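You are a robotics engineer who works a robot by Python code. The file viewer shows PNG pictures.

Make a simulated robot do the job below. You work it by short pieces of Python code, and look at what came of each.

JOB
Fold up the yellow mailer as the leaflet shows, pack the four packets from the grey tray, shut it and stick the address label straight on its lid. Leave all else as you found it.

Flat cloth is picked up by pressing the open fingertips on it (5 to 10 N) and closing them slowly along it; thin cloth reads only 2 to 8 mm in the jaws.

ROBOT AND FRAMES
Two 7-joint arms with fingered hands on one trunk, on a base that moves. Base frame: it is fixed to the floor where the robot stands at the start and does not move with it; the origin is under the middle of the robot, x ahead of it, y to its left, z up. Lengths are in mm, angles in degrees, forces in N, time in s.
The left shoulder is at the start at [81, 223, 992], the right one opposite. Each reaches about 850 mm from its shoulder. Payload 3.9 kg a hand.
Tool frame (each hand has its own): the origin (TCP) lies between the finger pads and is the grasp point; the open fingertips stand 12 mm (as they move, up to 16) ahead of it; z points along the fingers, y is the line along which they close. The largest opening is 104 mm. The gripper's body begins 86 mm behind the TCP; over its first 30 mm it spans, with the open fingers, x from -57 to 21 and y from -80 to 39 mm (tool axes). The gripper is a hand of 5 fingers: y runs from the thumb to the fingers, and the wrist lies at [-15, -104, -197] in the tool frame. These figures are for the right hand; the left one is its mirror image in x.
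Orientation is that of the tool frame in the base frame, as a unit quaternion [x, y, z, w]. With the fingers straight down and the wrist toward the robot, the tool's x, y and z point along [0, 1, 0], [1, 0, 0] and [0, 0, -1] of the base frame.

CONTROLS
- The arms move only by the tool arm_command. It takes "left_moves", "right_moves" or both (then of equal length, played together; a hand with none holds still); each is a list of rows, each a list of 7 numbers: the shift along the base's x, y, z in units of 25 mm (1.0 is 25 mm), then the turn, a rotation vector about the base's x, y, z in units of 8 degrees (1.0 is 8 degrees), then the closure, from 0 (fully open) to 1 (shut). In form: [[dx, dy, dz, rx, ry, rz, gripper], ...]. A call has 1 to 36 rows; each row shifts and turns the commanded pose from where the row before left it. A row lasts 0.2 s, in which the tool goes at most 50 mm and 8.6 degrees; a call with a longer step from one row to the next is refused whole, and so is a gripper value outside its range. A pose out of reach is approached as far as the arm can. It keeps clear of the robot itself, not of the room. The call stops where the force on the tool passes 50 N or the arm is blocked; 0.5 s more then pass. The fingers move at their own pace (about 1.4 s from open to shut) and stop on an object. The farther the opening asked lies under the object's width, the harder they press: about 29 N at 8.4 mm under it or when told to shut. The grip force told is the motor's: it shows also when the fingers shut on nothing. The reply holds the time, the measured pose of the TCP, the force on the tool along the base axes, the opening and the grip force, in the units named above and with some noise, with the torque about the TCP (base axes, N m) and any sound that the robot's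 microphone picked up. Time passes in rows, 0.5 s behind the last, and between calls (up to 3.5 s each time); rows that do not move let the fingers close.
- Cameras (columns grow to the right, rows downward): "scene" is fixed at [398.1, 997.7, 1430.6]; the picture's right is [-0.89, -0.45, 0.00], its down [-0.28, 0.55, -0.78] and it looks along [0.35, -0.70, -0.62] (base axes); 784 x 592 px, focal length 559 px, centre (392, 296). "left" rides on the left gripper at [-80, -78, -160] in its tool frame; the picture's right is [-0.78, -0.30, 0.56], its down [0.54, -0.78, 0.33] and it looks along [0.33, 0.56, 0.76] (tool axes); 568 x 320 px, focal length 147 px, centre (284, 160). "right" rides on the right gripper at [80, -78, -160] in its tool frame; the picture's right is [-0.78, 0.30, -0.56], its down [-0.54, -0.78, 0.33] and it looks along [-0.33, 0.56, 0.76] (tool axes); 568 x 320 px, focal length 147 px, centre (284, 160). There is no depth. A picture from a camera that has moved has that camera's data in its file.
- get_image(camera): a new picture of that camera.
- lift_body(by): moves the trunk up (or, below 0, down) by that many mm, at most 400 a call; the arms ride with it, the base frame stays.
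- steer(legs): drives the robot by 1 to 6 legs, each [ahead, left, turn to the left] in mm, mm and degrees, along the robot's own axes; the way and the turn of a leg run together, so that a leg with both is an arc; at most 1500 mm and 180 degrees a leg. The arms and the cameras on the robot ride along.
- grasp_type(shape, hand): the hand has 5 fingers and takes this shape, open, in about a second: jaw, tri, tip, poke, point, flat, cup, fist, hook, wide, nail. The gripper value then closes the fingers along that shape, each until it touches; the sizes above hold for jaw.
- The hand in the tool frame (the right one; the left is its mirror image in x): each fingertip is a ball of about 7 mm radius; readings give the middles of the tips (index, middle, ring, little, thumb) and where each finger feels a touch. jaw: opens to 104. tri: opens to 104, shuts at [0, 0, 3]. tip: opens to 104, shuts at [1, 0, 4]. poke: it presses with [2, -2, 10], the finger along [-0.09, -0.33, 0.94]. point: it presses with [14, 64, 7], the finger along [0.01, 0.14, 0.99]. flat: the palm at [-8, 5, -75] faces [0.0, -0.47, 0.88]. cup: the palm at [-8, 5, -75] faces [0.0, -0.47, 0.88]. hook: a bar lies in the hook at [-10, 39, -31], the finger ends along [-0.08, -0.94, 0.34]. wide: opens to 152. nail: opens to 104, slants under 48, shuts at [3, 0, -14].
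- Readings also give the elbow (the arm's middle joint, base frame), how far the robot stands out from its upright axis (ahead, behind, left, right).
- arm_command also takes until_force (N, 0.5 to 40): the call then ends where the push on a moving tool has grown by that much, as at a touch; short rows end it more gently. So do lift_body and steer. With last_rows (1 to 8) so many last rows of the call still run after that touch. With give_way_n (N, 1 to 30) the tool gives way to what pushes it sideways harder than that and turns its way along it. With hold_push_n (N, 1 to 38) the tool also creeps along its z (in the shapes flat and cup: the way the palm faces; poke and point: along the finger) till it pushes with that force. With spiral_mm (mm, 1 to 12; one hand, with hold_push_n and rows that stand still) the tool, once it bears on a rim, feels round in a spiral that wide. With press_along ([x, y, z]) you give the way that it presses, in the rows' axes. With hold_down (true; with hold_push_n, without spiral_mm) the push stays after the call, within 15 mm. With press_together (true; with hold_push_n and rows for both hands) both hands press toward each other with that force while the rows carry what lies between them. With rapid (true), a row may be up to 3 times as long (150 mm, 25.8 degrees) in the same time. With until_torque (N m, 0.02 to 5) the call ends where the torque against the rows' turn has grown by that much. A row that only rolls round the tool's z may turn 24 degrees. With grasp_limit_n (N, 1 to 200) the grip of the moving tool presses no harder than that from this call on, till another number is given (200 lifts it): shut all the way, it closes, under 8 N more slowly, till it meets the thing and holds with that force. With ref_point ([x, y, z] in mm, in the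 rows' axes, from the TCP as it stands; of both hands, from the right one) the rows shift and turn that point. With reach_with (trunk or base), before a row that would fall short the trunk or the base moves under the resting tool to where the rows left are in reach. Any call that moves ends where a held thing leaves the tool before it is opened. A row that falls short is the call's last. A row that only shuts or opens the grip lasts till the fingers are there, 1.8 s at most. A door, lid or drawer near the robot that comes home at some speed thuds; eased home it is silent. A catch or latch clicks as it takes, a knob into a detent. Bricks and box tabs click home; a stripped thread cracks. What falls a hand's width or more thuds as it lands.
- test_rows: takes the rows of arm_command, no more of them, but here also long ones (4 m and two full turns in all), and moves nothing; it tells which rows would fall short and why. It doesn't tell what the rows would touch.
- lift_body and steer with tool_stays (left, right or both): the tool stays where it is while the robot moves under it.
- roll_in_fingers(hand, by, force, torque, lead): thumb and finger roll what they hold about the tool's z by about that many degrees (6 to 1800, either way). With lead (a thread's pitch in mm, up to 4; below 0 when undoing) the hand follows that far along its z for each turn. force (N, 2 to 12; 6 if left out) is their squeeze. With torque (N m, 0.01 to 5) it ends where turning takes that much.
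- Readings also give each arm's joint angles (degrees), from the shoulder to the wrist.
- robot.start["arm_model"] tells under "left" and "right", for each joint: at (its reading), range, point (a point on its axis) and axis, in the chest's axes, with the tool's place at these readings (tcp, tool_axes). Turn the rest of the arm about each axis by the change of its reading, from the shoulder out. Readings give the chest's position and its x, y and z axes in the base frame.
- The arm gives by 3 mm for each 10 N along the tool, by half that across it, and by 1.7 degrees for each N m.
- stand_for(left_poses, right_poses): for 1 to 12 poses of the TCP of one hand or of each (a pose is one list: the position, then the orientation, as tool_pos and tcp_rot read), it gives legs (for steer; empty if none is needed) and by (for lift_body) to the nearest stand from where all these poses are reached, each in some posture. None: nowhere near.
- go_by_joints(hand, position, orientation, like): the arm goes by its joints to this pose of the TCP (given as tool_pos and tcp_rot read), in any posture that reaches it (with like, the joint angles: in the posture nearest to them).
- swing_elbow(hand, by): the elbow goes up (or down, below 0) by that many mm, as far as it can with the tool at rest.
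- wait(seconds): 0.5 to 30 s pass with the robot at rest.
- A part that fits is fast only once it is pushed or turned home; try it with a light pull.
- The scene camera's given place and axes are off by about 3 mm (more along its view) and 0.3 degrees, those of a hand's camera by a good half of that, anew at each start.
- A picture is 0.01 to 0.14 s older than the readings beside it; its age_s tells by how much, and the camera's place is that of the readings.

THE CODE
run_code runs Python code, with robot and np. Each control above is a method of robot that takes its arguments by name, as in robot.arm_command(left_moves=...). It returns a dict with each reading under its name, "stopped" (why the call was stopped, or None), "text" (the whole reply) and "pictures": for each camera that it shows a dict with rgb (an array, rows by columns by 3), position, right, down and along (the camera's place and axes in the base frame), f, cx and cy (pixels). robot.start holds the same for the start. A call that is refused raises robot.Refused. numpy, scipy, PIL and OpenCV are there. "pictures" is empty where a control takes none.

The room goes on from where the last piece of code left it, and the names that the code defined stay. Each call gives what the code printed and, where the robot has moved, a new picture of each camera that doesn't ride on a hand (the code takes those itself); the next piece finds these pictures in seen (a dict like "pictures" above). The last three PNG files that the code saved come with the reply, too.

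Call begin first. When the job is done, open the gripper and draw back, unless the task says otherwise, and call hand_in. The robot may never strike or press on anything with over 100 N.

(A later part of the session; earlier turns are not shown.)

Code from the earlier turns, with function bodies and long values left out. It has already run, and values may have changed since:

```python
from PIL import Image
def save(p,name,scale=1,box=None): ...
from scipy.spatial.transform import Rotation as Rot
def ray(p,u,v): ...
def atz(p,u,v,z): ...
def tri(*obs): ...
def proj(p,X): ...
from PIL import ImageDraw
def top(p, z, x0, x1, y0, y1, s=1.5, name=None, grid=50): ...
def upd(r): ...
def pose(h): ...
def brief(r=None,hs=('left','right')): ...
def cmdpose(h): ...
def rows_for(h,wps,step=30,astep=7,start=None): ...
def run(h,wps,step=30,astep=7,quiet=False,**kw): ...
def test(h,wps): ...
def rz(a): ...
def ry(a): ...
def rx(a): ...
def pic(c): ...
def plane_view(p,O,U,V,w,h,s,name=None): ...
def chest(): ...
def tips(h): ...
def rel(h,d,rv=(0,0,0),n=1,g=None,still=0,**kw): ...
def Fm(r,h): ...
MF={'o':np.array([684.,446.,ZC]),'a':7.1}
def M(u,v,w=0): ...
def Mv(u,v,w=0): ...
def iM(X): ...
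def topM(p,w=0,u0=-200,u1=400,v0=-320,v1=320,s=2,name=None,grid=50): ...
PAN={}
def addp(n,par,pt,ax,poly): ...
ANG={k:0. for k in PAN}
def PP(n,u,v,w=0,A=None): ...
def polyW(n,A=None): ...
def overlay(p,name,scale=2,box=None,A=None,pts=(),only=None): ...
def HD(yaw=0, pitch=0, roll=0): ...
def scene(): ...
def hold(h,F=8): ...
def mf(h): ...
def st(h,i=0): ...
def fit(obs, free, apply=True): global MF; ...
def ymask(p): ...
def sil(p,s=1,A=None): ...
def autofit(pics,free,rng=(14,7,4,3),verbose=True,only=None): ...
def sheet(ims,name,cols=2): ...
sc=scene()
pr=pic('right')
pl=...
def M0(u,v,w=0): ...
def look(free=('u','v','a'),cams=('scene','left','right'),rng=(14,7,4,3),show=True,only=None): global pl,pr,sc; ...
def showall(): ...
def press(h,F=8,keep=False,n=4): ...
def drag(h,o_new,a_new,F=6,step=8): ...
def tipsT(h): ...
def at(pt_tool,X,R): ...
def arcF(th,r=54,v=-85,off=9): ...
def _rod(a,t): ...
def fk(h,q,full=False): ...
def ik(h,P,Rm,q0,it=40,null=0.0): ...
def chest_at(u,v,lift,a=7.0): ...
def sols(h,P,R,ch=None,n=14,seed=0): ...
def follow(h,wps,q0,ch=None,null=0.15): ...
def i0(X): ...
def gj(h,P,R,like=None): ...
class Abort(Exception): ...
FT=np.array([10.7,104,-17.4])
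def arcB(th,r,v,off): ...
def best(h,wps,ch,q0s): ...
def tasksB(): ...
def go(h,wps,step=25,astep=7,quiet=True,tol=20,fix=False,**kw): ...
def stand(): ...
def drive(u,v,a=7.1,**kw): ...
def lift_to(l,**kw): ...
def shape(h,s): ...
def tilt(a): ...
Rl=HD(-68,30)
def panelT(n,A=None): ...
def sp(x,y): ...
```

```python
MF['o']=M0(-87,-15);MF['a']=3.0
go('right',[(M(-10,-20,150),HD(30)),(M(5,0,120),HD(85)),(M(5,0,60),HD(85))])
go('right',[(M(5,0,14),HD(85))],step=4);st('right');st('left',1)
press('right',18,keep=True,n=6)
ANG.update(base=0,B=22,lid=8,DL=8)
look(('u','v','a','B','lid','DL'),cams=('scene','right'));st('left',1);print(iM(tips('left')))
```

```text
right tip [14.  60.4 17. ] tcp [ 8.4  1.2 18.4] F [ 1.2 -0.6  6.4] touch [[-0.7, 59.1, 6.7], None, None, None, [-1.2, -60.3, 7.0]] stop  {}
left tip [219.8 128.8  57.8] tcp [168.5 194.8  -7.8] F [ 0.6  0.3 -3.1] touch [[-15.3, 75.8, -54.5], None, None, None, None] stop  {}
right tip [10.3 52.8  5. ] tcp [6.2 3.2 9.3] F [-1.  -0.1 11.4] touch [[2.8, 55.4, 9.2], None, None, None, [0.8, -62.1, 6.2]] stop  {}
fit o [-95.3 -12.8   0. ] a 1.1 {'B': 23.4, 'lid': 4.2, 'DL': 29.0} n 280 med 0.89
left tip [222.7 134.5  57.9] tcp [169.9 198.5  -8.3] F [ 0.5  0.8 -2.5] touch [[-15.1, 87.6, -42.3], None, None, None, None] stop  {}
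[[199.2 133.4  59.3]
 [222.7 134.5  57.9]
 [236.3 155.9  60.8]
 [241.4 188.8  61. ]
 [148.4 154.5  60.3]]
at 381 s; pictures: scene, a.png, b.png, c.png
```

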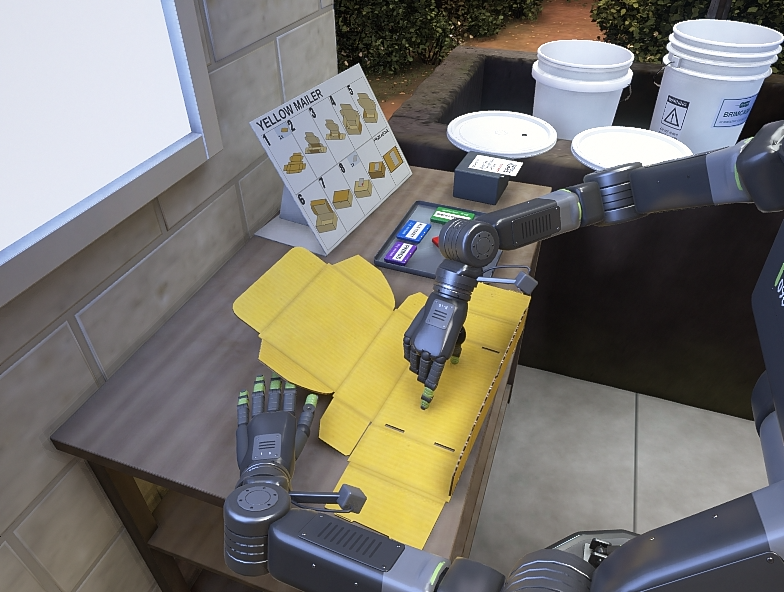

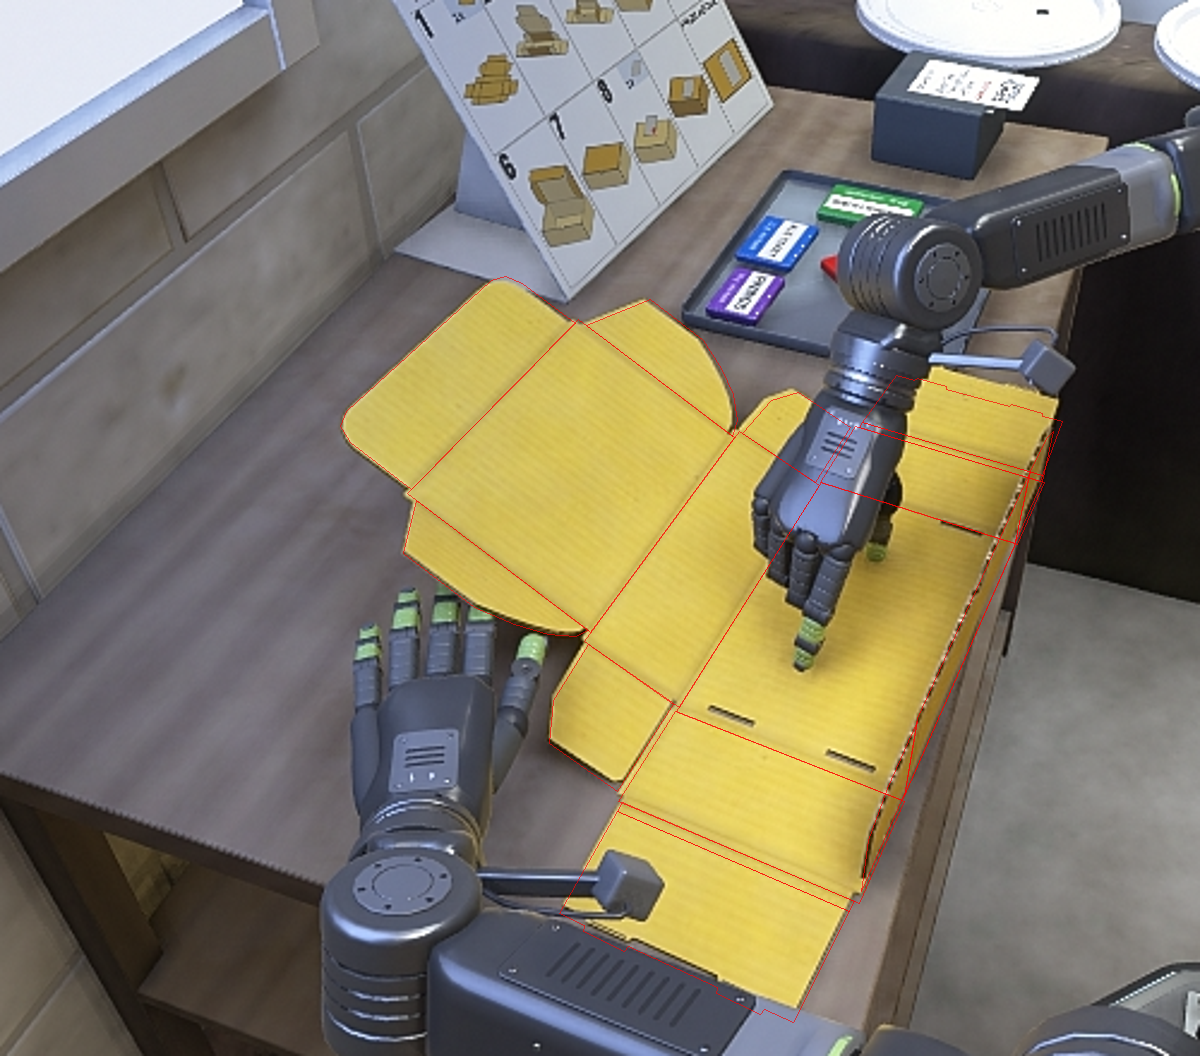

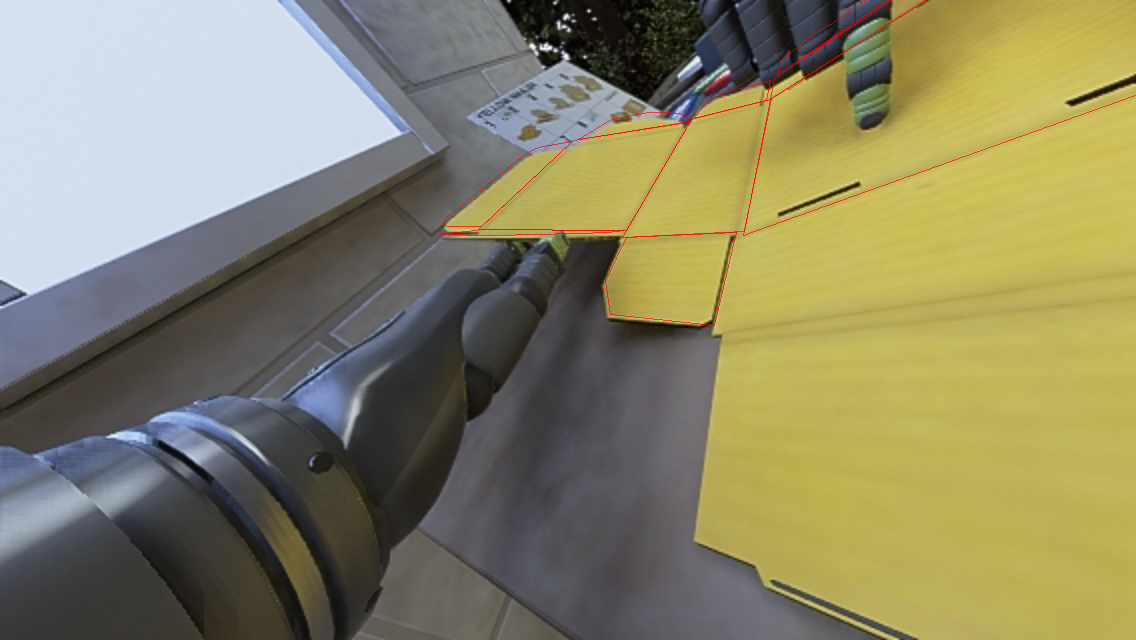

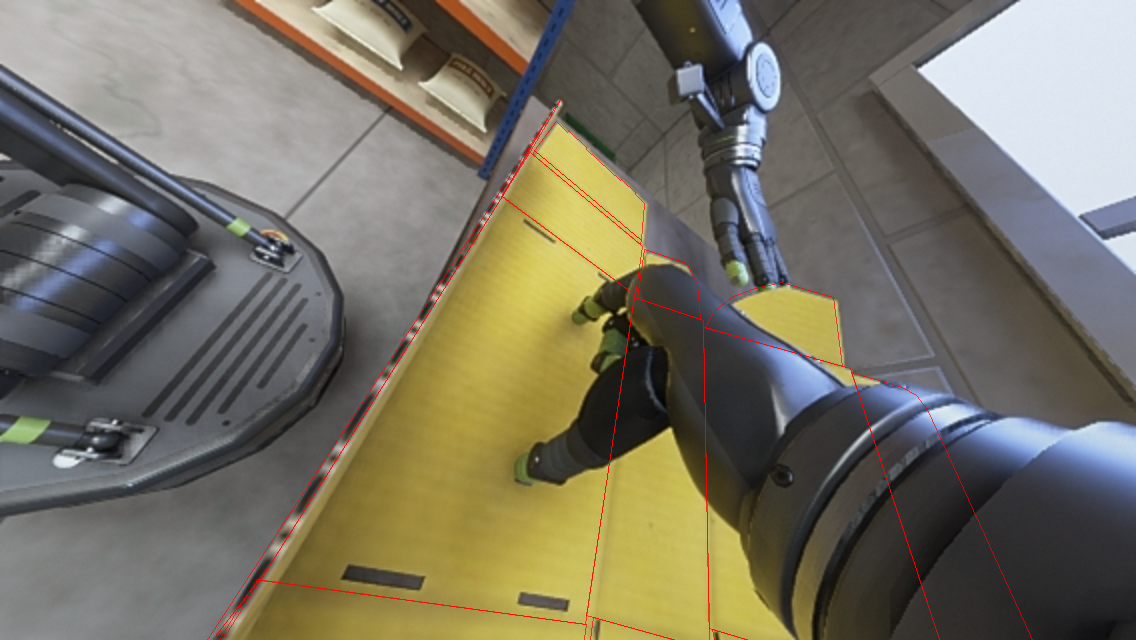

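```python
def about(PR,pt,axis,a,shift=(0,0,0)):
    Q=Rot.from_rotvec(np.array(axis,float)*np.radians(a));return (pt+Q.apply(PR[0]-pt)+np.array(shift),Q*PR[1])
PL=pose('left')
def stepB(a): return about(PL,M(74,0,0),Mv(0,-1,0),a,Mv(0,-min(a,16)*0.6,0))
print(test('left',[stepB(a) for a in range(5,45,5)]))
for a in (5,10,15,20):
    go('left',[stepB(a)],step=5,astep=2);upd(robot.wait(seconds=0.5));st('left',0)
ANG.update(B=42)
look(('u','v','a','B','lid','DL'),cams=('scene','right'));st('right')
```

```text
every row is in reach
left fingertips at the last pose, as now bent (base frame): [[720.0, 548.0, 889.0], [738.0, 551.0, 905.0], [749.0, 572.0, 913.0], [752.0, 605.0, 916.0], [682.0, 570.0, 856.0]]
left tip [193.  129.4  73.1] tcp [169.4 196.    1.6] F [ 0.4  2.  -2.4] touch [[-17.0, 100.4, -30.8], None, None, None, None] stop  {}
left tip [188.5 125.4  83.9] tcp [171.9 192.8  10.1] F [ 2.   2.7 -1.6] touch [[-15.9, 99.7, -31.6], None, None, None, None] stop  {}
left tip [175.1 121.8  92.4] tcp [166.9 188.3  14.5] F [ 0.7  1.2 -1.9] touch [[-17.4, 90.7, -44.8], None, None, None, None] stop  {}
left tip [171.3 122.8 100.1] tcp [167.4 190.5  25.3] F [ 0.8  1.  -1.9] touch [[-15.8, 100.3, -31.0], None, None, None, None] stop  {}
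fit o [-95.8 -15.7   0. ] a 1.0 {'B': 42.2, 'lid': 6.5, 'DL': 30.8} n 254 med 0.69
right tip [17.2 54.6  7.6] tcp [15.9  4.4 10. ] F [-0.3 -1.8 18.1] touch [[3.8, 55.6, 9.6], None, None, None, [3.2, -64.5, 7.7]] stop  {}
at 394 s; pictures: scene, a.png, b.png, c.png
```

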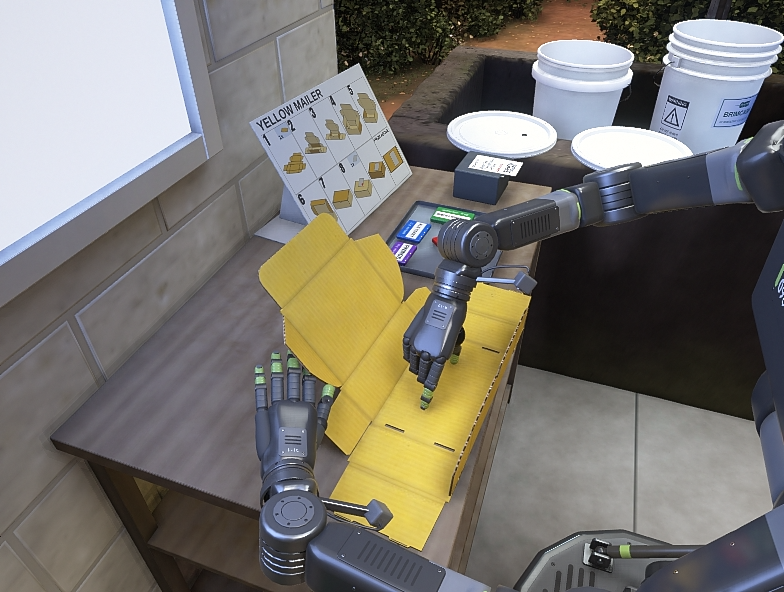

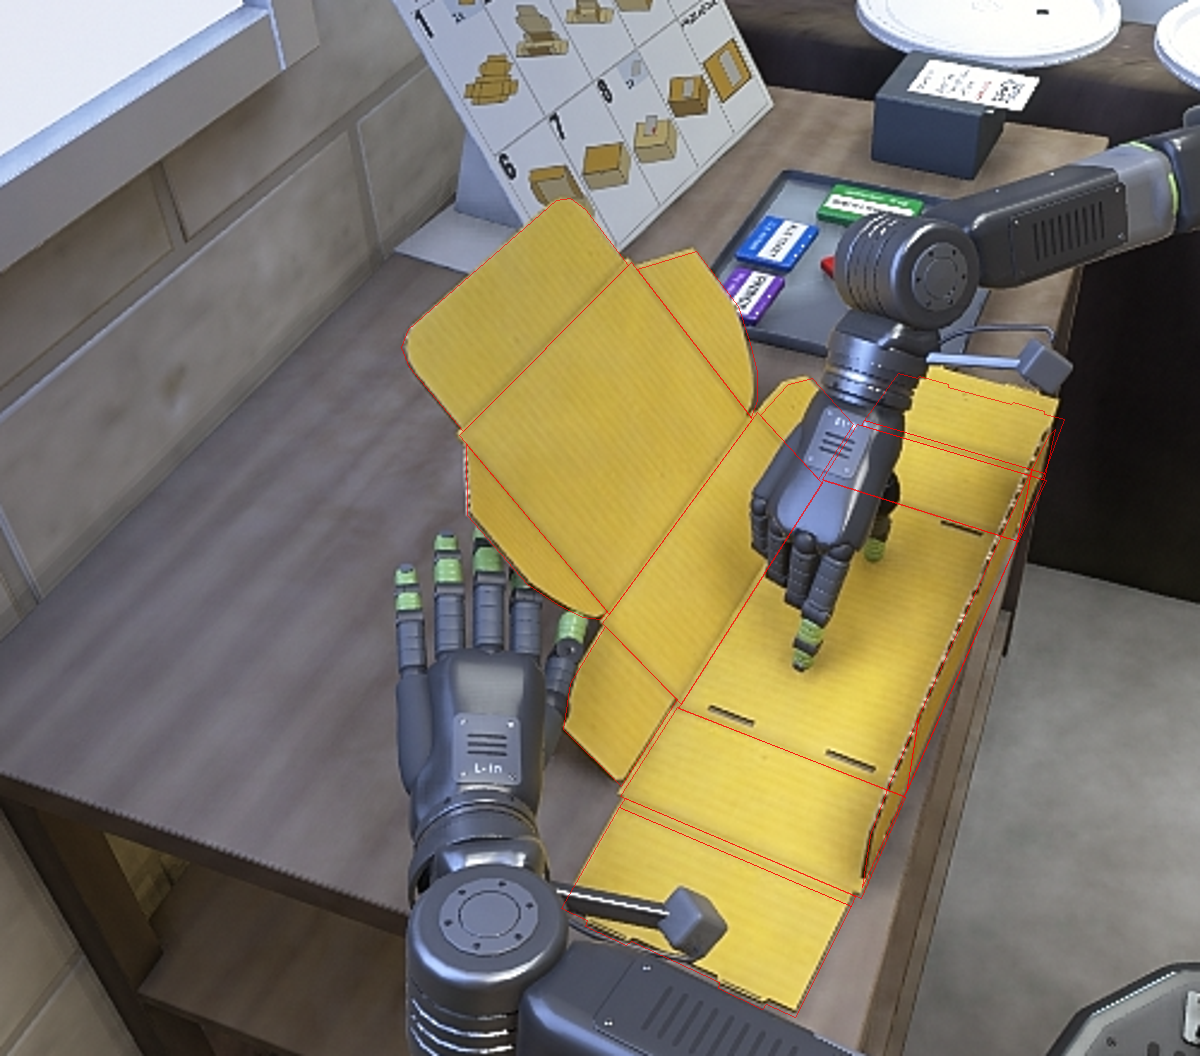

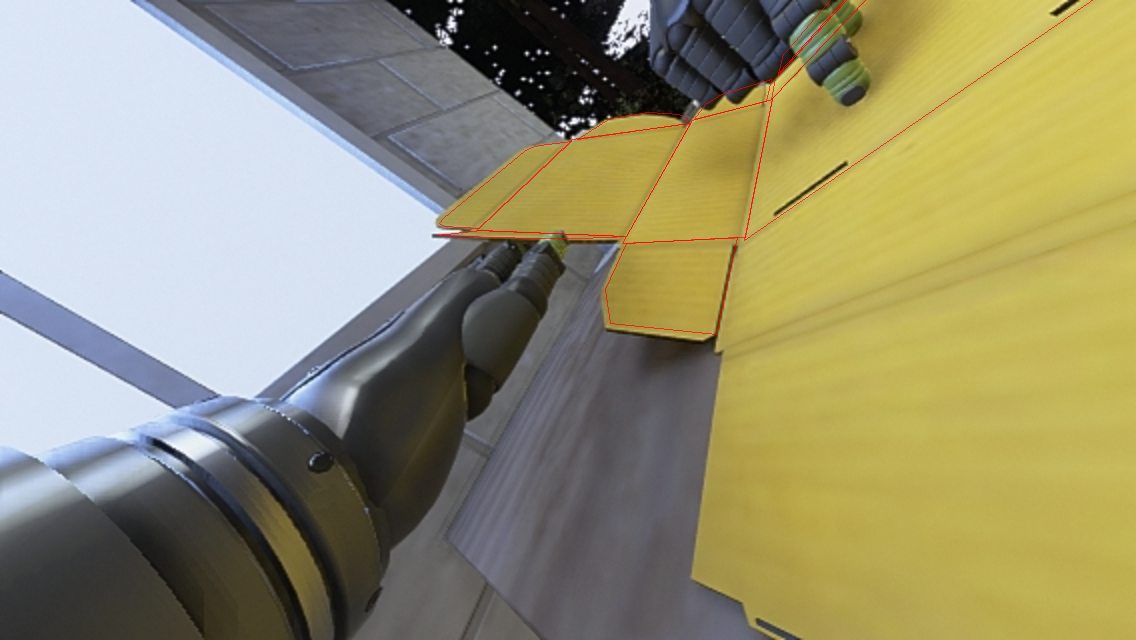

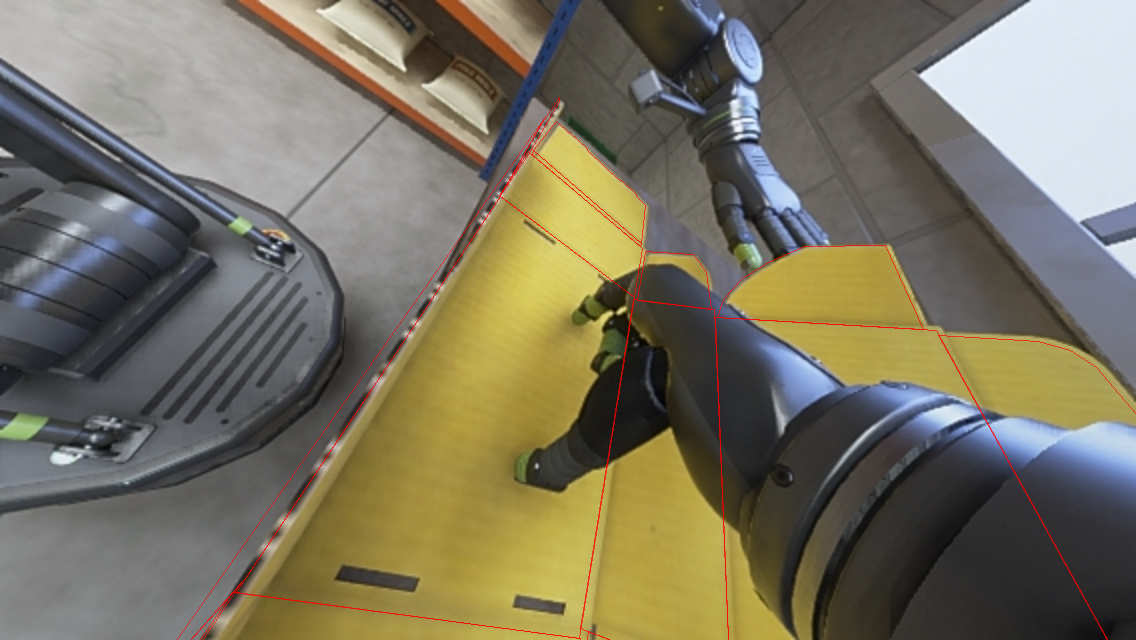

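```python
go('left',[stepB(a) for a in (25,30,35,40)],step=5,astep=2);st('left',0);st('right')
ANG.update(B=62)
look(('u','v','a','B','lid','DL'),cams=('scene','right'),show=False)
go('left',[stepB(a) for a in (30,20,10,5)],step=6,astep=3);st('left',0)
ANG.update(B=36,DL=15,lid=0)
look(('u','v','a','B','lid','DL'),cams=('scene','right'))
```

```text
left tip [123.8 124.7 131.5] tcp [153.2 191.3  53.7] F [ 1.1  1.8 -1.1] touch [[-18.3, 94.0, -48.7], None, None, None, None] stop  {}
right tip [17.8 53.8  5.7] tcp [15.5  3.6  9.4] F [-0.5 -3.5 18.3] touch [[3.3, 55.5, 9.3], None, None, None, [3.8, -63.1, 7.9]] stop  {}
fit o [-96.5 -17.8   0. ] a 0.9 {'B': 60.7, 'lid': 12.6, 'DL': 32.5} n 248 med 0.56
left tip [194.4 135.2  68.1] tcp [171.1 200.8   0.9] F [ 0.3  0.2 -0.5] touch None stop  {}
fit o [-95.4 -11.8   0. ] a 0.9 {'B': 36.8, 'lid': 0.0, 'DL': 20.4} n 261 med 0.77
at 406 s; pictures: scene, a.png, b.png, c.png
```

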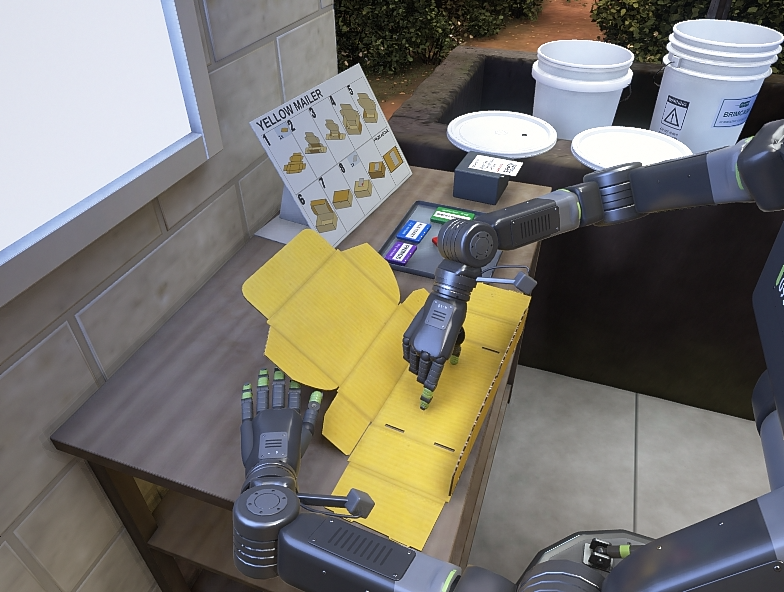

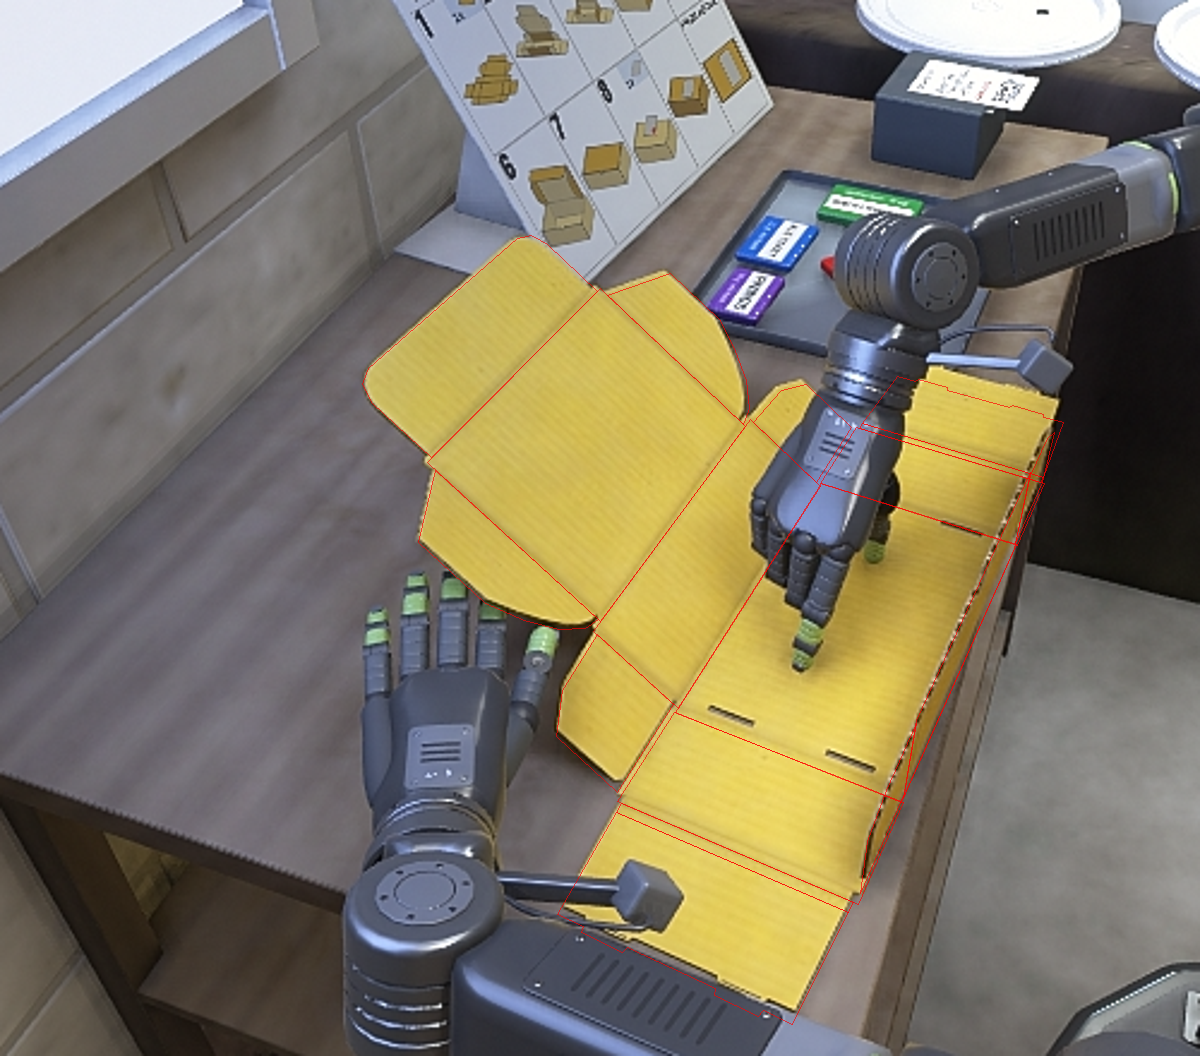

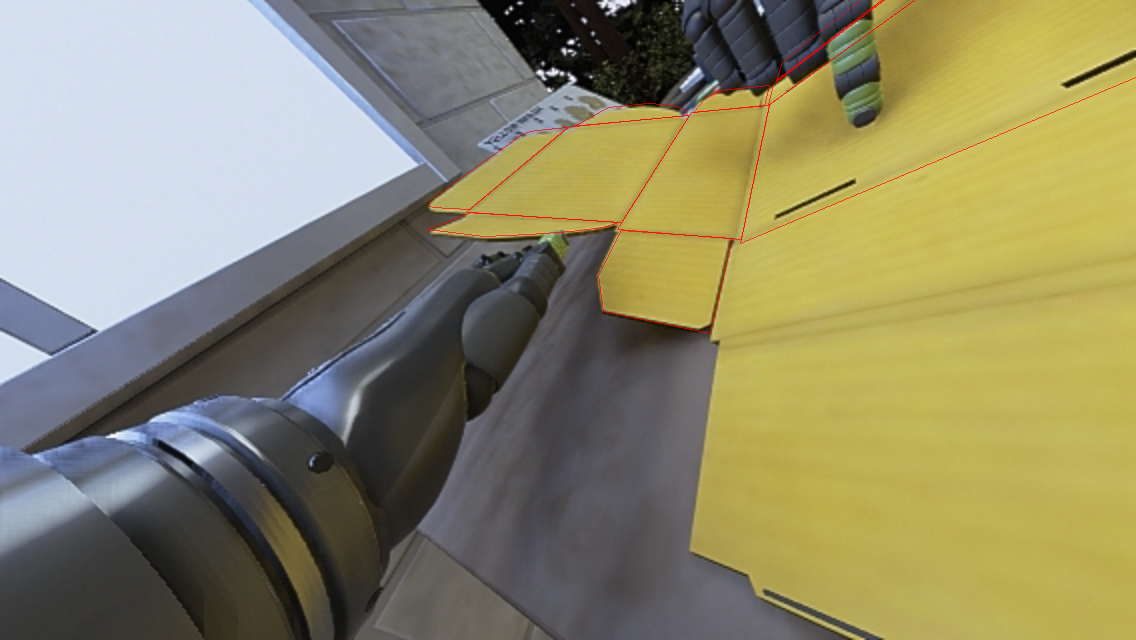

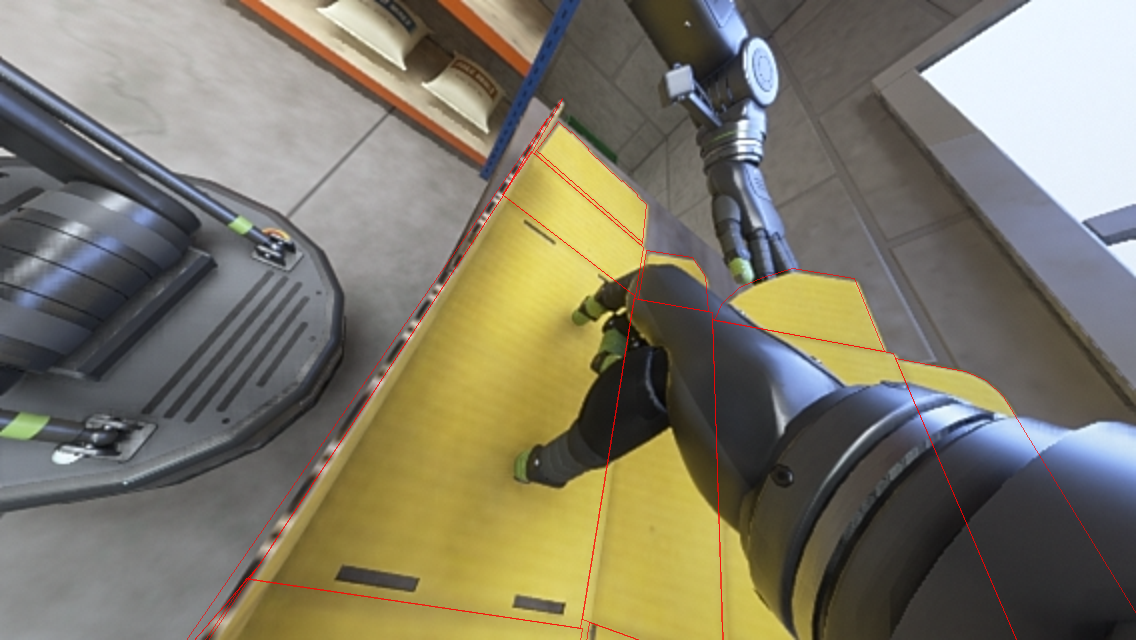

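```python
p_,R_=pose('left');go('left',[(p_+Mv(-10,80,15),R_)])
MCP=np.array([[8,28,-92.],[-11,30,-92],[-28,27,-92],[-44,22,-98]]);FL=np.array([[44,28,26],[47,29,26],[44,28,26],[38,24,24.]])
def finger(i,tip):
    m=MCP[i];L=FL[i];d=tip-m;D=np.hypot(d[1],d[2]);ang=np.arctan2(d[1],d[2])
    ks=np.linspace(0,1.9,60);y=-L[1]*np.sin(ks)-L[2]*np.sin(1.75*ks);z=L[0]+L[1]*np.cos(ks)+L[2]*np.cos(1.75*ks)
    j=np.argmin(abs(np.hypot(y,z)-D));k=ks[j];a0=ang-np.arctan2(y[j],z[j])
    p1=m+[d[0]*.45,L[0]*np.sin(a0),L[0]*np.cos(a0)];p2=p1+[d[0]*.3,L[1]*np.sin(a0-k),L[1]*np.cos(a0-k)]
    return [(m,p1,9.5,'f%d'%i),(p1,p2,8.5,'f%d'%i),(p2,tip,7.5,'t%d'%i)]
def caps(h,T=None):
    T=np.array(tipsT(h) if T is None else T,float);s=np.array([1,1,1.]) if h=='right' else np.array([-1,1,1.]);T=T*s
    C=[]
    for i in range(4):C+=finger(i,T[i])
    b=np.array([4,-48,-122.]);t=T[4];d=t-b;D=np.linalg.norm(d);e=d/D
    o=np.array([0.15,-1,0.]);o-=e*(o@e);o/=np.linalg.norm(o);L=[58,38,28]
    ks=np.linspace(0,1.6,50);y=L[1]*np.sin(.6*ks)+L[2]*np.sin(1.9*ks);z=L[0]+L[1]*np.cos(.6*ks)+L[2]*np.cos(1.9*ks)
    j=np.argmin(abs(np.hypot(y,z)-D));k=ks[j];a0=np.arctan2(y[j],z[j])
    p1=b+L[0]*(e*np.cos(a0)+o*np.sin(a0));p2=p1+L[1]*(e*np.cos(a0-.6*k)+o*np.sin(a0-.6*k))
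    C+=[(b,p1,16,'thenar'),(p1,p2,10.5,'thumb'),(p2,t,8.5,'t4')]
    for x0,x1 in((-2,6),(-15,-17),(-30,-42)):C.append((np.array([x0,-50,-138.]),np.array([x1,22,-98.]),16,'palm'))
    C+=[(np.array([-15,-80,-165.]),np.array([-15,-58,-140.]),31,'wrist'),(np.array([-30,-104,-197.]),np.array([0,-104,-197.]),38,'wrist'),(np.array([85,-86,-170.]),np.array([85,-86,-171.]),21,'cam'),(np.array([15,-85,-165.]),np.array([85,-86,-170.]),8,'cam')]
    return [(a*s,b_*s,r,n) for a,b_,r,n in C]
def spheres(h,PR=None,T=None):
    P,R=PR or pose(h);X=[];rad=[];nm=[]
    for a,b,r,n in caps(h,T):
        k=int(np.linalg.norm(b-a)/6)+2
        for f in np.linspace(0,1,k):X.append(a+(b-a)*f);rad.append(r);nm.append(n)
    return P+R.apply(np.array(X)),np.array(rad),np.array(nm)
def pdist(X,n,A=None):
    R,t=panelT(n,A);L=(iM(X)-t)@R;poly=PAN[n][3][:,:2]
    dmin=np.full(len(L),1e9);inside=np.zeros(len(L),bool)
    for i in range(len(poly)):
        a,b=poly[i],poly[(i+1)%len(poly)];f=np.clip((L[:,:2]-a)@(b-a)/((b-a)@(b-a)),0,1)
        dmin=np.minimum(dmin,np.linalg.norm(L[:,:2]-a-f[:,None]*(b-a),axis=1))
        inside^=((a[1]>L[:,1])!=(b[1]>L[:,1]))&(L[:,0]<(b[0]-a[0])*(L[:,1]-a[1])/(b[1]-a[1]+1e-12)+a[0])
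    return np.hypot(np.where(inside,0,dmin),L[:,2]+1)-1
def clear(h,PR=None,T=None,A=None,lim=12,other=None):
    X,rad,nm=spheres(h,PR,T);A={**ANG,**(A or {})};out={}
    for n in PAN:
        d=pdist(X,n,A)-rad
        for g in set(nm[d<lim]): out[n+':'+g]=int(round(d[nm==g].min()))
    L=i0(X);dx=np.maximum(0,-167-L[:,0]);dy=np.maximum(0,L[:,1]-271);dz=np.maximum(0,L[:,2]+1.5);d=np.sqrt(dx**2+dy**2+dz**2)-rad
    for g in set(nm[d<lim]): out['table:'+g]=int(round(d[nm==g].min()))
    if other is not None:
        D=np.linalg.norm(X[:,None]-other[0][None],axis=2)-rad[:,None]-other[1][None];i,j=np.unravel_index(D.argmin(),D.shape);out['hands:'+nm[i]+'/'+other[2][j]]=int(D.min())
    return {str(k):v for k,v in sorted(out.items(),key=lambda x:x[1])}
def drawhands(p,name,scale=2,box=None,hs=('left','right')):
    im=Image.fromarray(p['rgb']);box=box or (0,0,im.width,im.height);im=im.crop(box);im=im.resize((int(im.width*scale),int(im.height*scale)),Image.BICUBIC);d=ImageDraw.Draw(im,'RGBA')
    for h in hs:
        X,rad,nm=spheres(h);z=(X-p['position'])@p['along'];uv=(proj(p,X)-box[:2])*scale
        for (a,b),r,zz in list(zip(uv,rad,z))[::2]:
            if zz>80: q=r*p['f']/zz*scale;d.ellipse([a-q,b-q,a+q,b+q],outline=(255,0,0,130))
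    im.save(name)
look(None,show=False)
drawhands(sc,'a.png',3,(170,210,570,592));drawhands(pl,'b.png');drawhands(pr,'c.png')
```

```text
at 411 s; pictures: scene, a.png, b.png, c.png
```

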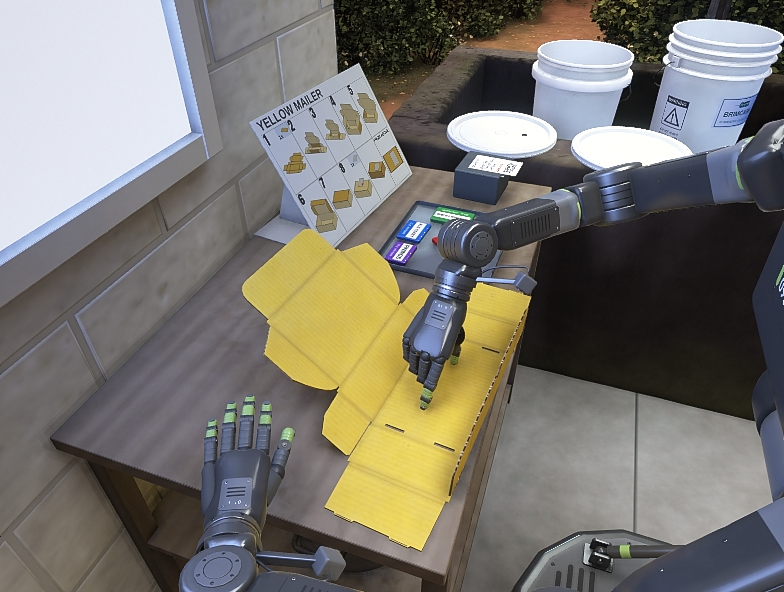

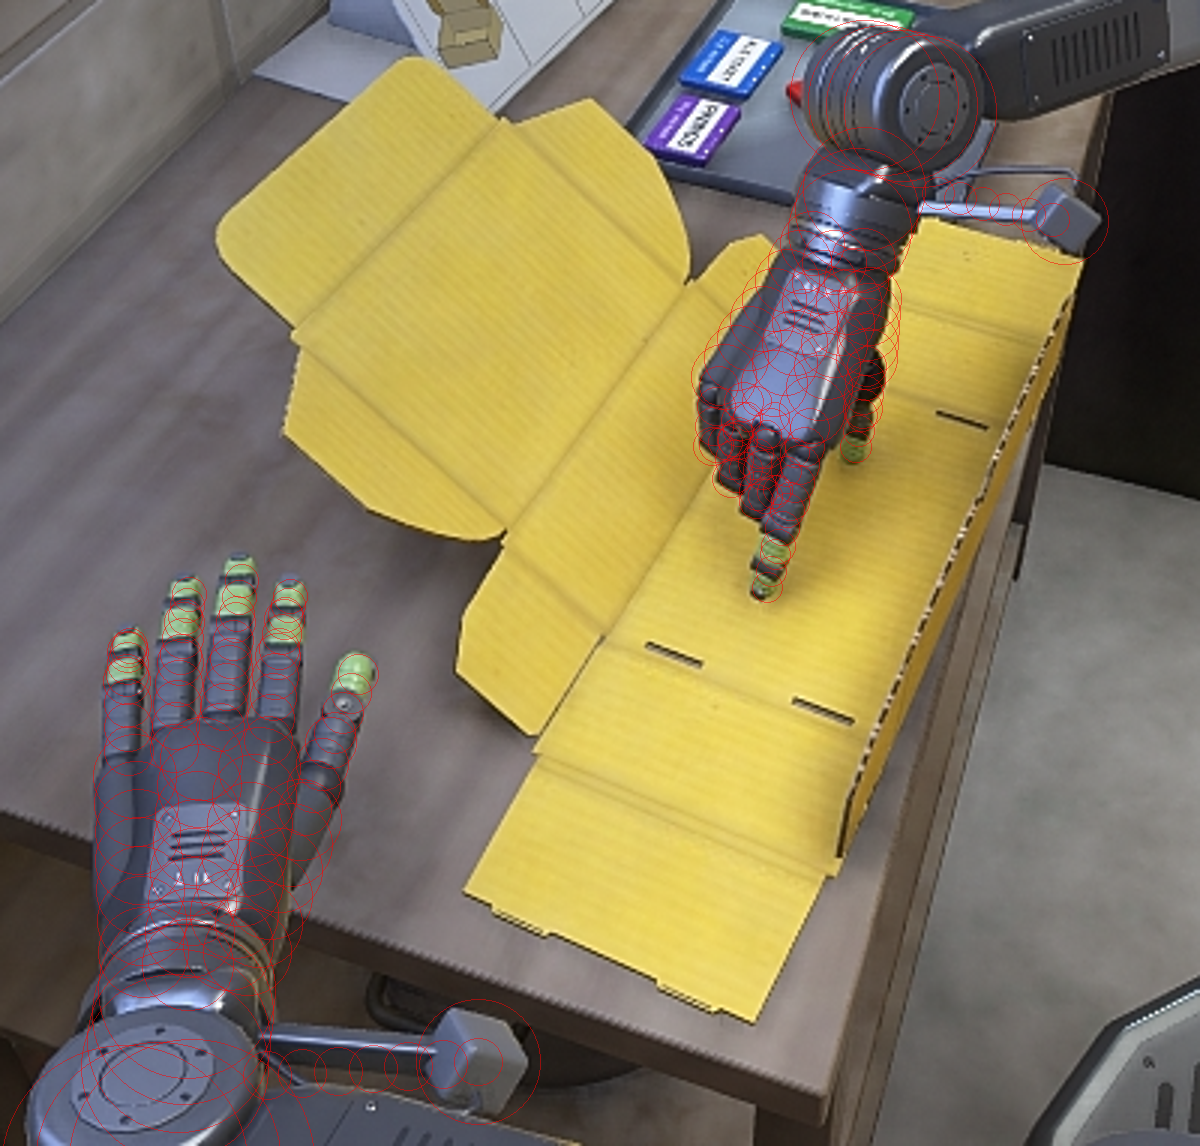

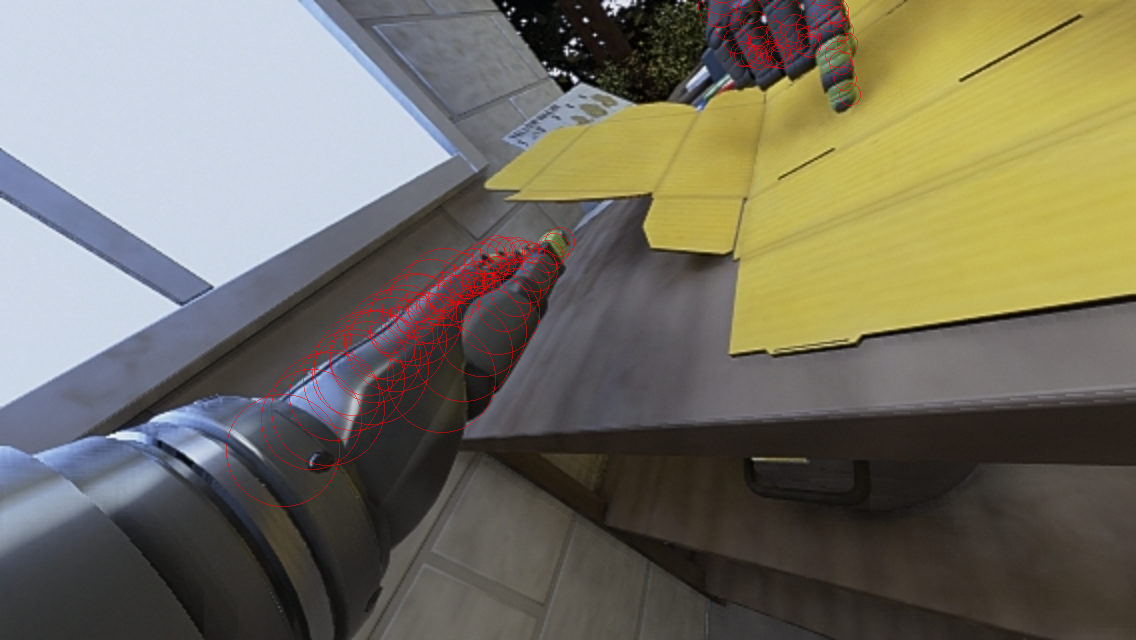

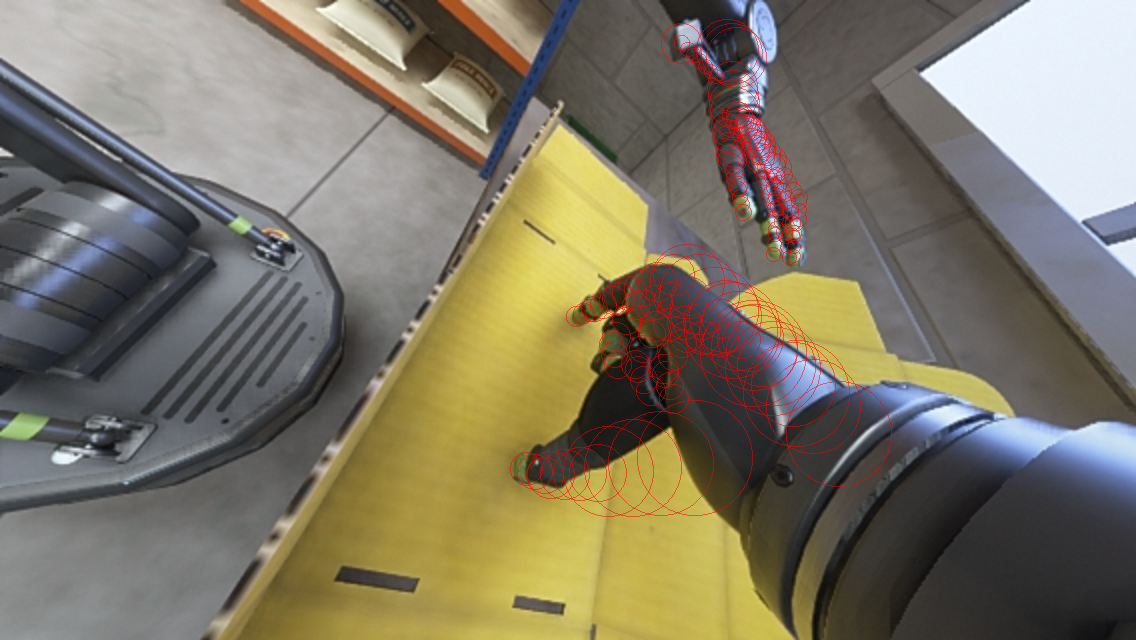

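```python
MCP=np.array([[7,24,-84.],[-11,26,-84],[-28,23,-84],[-44,18,-92]]);FL=np.array([[46,26,22],[49,28,22],[46,26,22],[40,22,21.]])
def caps(h,T=None):
    T=np.array(tipsT(h) if T is None else T,float);s=np.array([1,1,1.]) if h=='right' else np.array([-1,1,1.]);T=T*s
    C=[]
    for i in range(4):C+=finger(i,T[i])
    b=np.array([4,-26,-100.]);t=T[4];d=t-b;D=np.linalg.norm(d);e=d/D
    o=np.array([0.15,-1,0.]);o-=e*(o@e);o/=np.linalg.norm(o);L=[52,34,25]
    ks=np.linspace(0,1.6,50);y=L[1]*np.sin(.6*ks)+L[2]*np.sin(1.9*ks);z=L[0]+L[1]*np.cos(.6*ks)+L[2]*np.cos(1.9*ks)
    j=np.argmin(abs(np.hypot(y,z)-D));k=ks[j];a0=np.arctan2(y[j],z[j])
    p1=b+L[0]*(e*np.cos(a0)+o*np.sin(a0));p2=p1+L[1]*(e*np.cos(a0-.6*k)+o*np.sin(a0-.6*k))
    C+=[(b,p1,15,'thenar'),(p1,p2,10.5,'thumb'),(p2,t,8.5,'t4')]
    for x0,x1 in((-2,6),(-15,-17),(-30,-42)):C.append((np.array([x0,-48,-128.]),np.array([x1,18,-92.]),16,'palm'))
    C+=[(np.array([-15,-80,-165.]),np.array([-15,-58,-136.]),31,'wrist'),(np.array([-30,-104,-197.]),np.array([0,-104,-197.]),38,'wrist'),(np.array([85,-86,-170.]),np.array([85,-86,-171.]),21,'cam'),(np.array([15,-85,-165.]),np.array([85,-86,-170.]),8,'cam')]
    return [(a*s,b_*s,r,n) for a,b_,r,n in C]
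drawhands(pr,'c.png');drawhands(pl,'b.png')
MF['o']=M0(-95.5,-13);MF['a']=1.0
for roll,u in((-25,-5),(-30,0),(-35,5)):
    print(roll,clear('right',(M(u,0,8),HD(90,0,roll)),A=dict(B=117,lid=10)))
THF=tipsT('left')[4];print(THF)
Rl=HD(-70,25)
for th,B in((28,37),(38,37),(64,60),(94,90),(121,117)):
    w=at(THF,arcB(th,135,75,10),Rl);print(th,iM(w[0]),clear('left',w,A=dict(B=B,lid=10 if B>40 else 0,DL=25)))
print(test('left',[at(THF,arcB(28,135,200,10),Rl)]+[at(THF,arcB(th,135,75,10),Rl) for th in(28,45,64,94,121)]))
```

```text
-25 {'T:wrist': -36, 'lid:wrist': -14, 'DR:wrist': -7, 'lid:palm': -5, 'base:t0': -3, 'base:t4': -2, 'table:t0': -2, 'lid:f3': -1, 'table:t4': -1}
-30 {'T:wrist': -25, 'lid:wrist': -9, 'base:t4': -3, 'base:t0': -3, 'lid:palm': -2, 'DR:wrist': -2, 'table:t0': -2, 'table:t4': -1, 'lid:f3': 2, 'F:palm': 11}
-35 {'T:wrist': -12, 'base:t4': -3, 'base:t0': -3, 'table:t0': -2, 'table:t4': -1, 'lid:wrist': 0, 'lid:palm': 2, 'DR:wrist': 5, 'lid:f3': 6, 'F:palm': 8, 'F:thenar': 10}
[-41.7  55.8 -47.4]
28 [226.6 118.  -12. ] {}
38 [215.3 118.    8.7] {'DL:palm': -7, 'lid:thumb': -4, 'DL:thumb': -4, 'lid:t4': -3, 'DL:thenar': -1, 'DL:f0': -1, 'lid:f0': 0, 'DL:t4': 2, 'lid:thenar': 10, 'DL:f1': 10, 'lid:f1': 11}
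64 [170.9 118.   50.4] {'lid:thumb': -7, 'DL:thumb': -7, 'lid:t4': -5, 'DL:thenar': -2, 'DL:t4': 1, 'lid:thenar': 9, 'DL:palm': 11}
94 [103.3 118.   68.8] {'lid:thumb': -11, 'DL:thumb': -10, 'lid:t4': -9, 'DL:thenar': -4, 'DL:t4': -1, 'lid:thenar': 9}
121 [ 41.8 118.   54.3] {'DL:thumb': -11, 'lid:thumb': -10, 'lid:t4': -9, 'DL:thenar': -4, 'DL:t4': 0, 'lid:thenar': 9}
left hand would fall short: row 1, 2, 3 (row 1: the arm is stretched; short by 49.0 mm and 10.0 degrees; another posture of the arm reaches the last pose; with reach_with the robot looks for a place from which the rows are in reach)
left fingertips at the last pose, as now bent (base frame): [[648.0, 465.0, 881.0], [672.0, 463.0, 880.0], [690.0, 481.0, 880.0], [701.0, 512.0, 882.0], [604.0, 498.0, 884.0]]
at 414 s; pictures: scene, c.png, b.png
```

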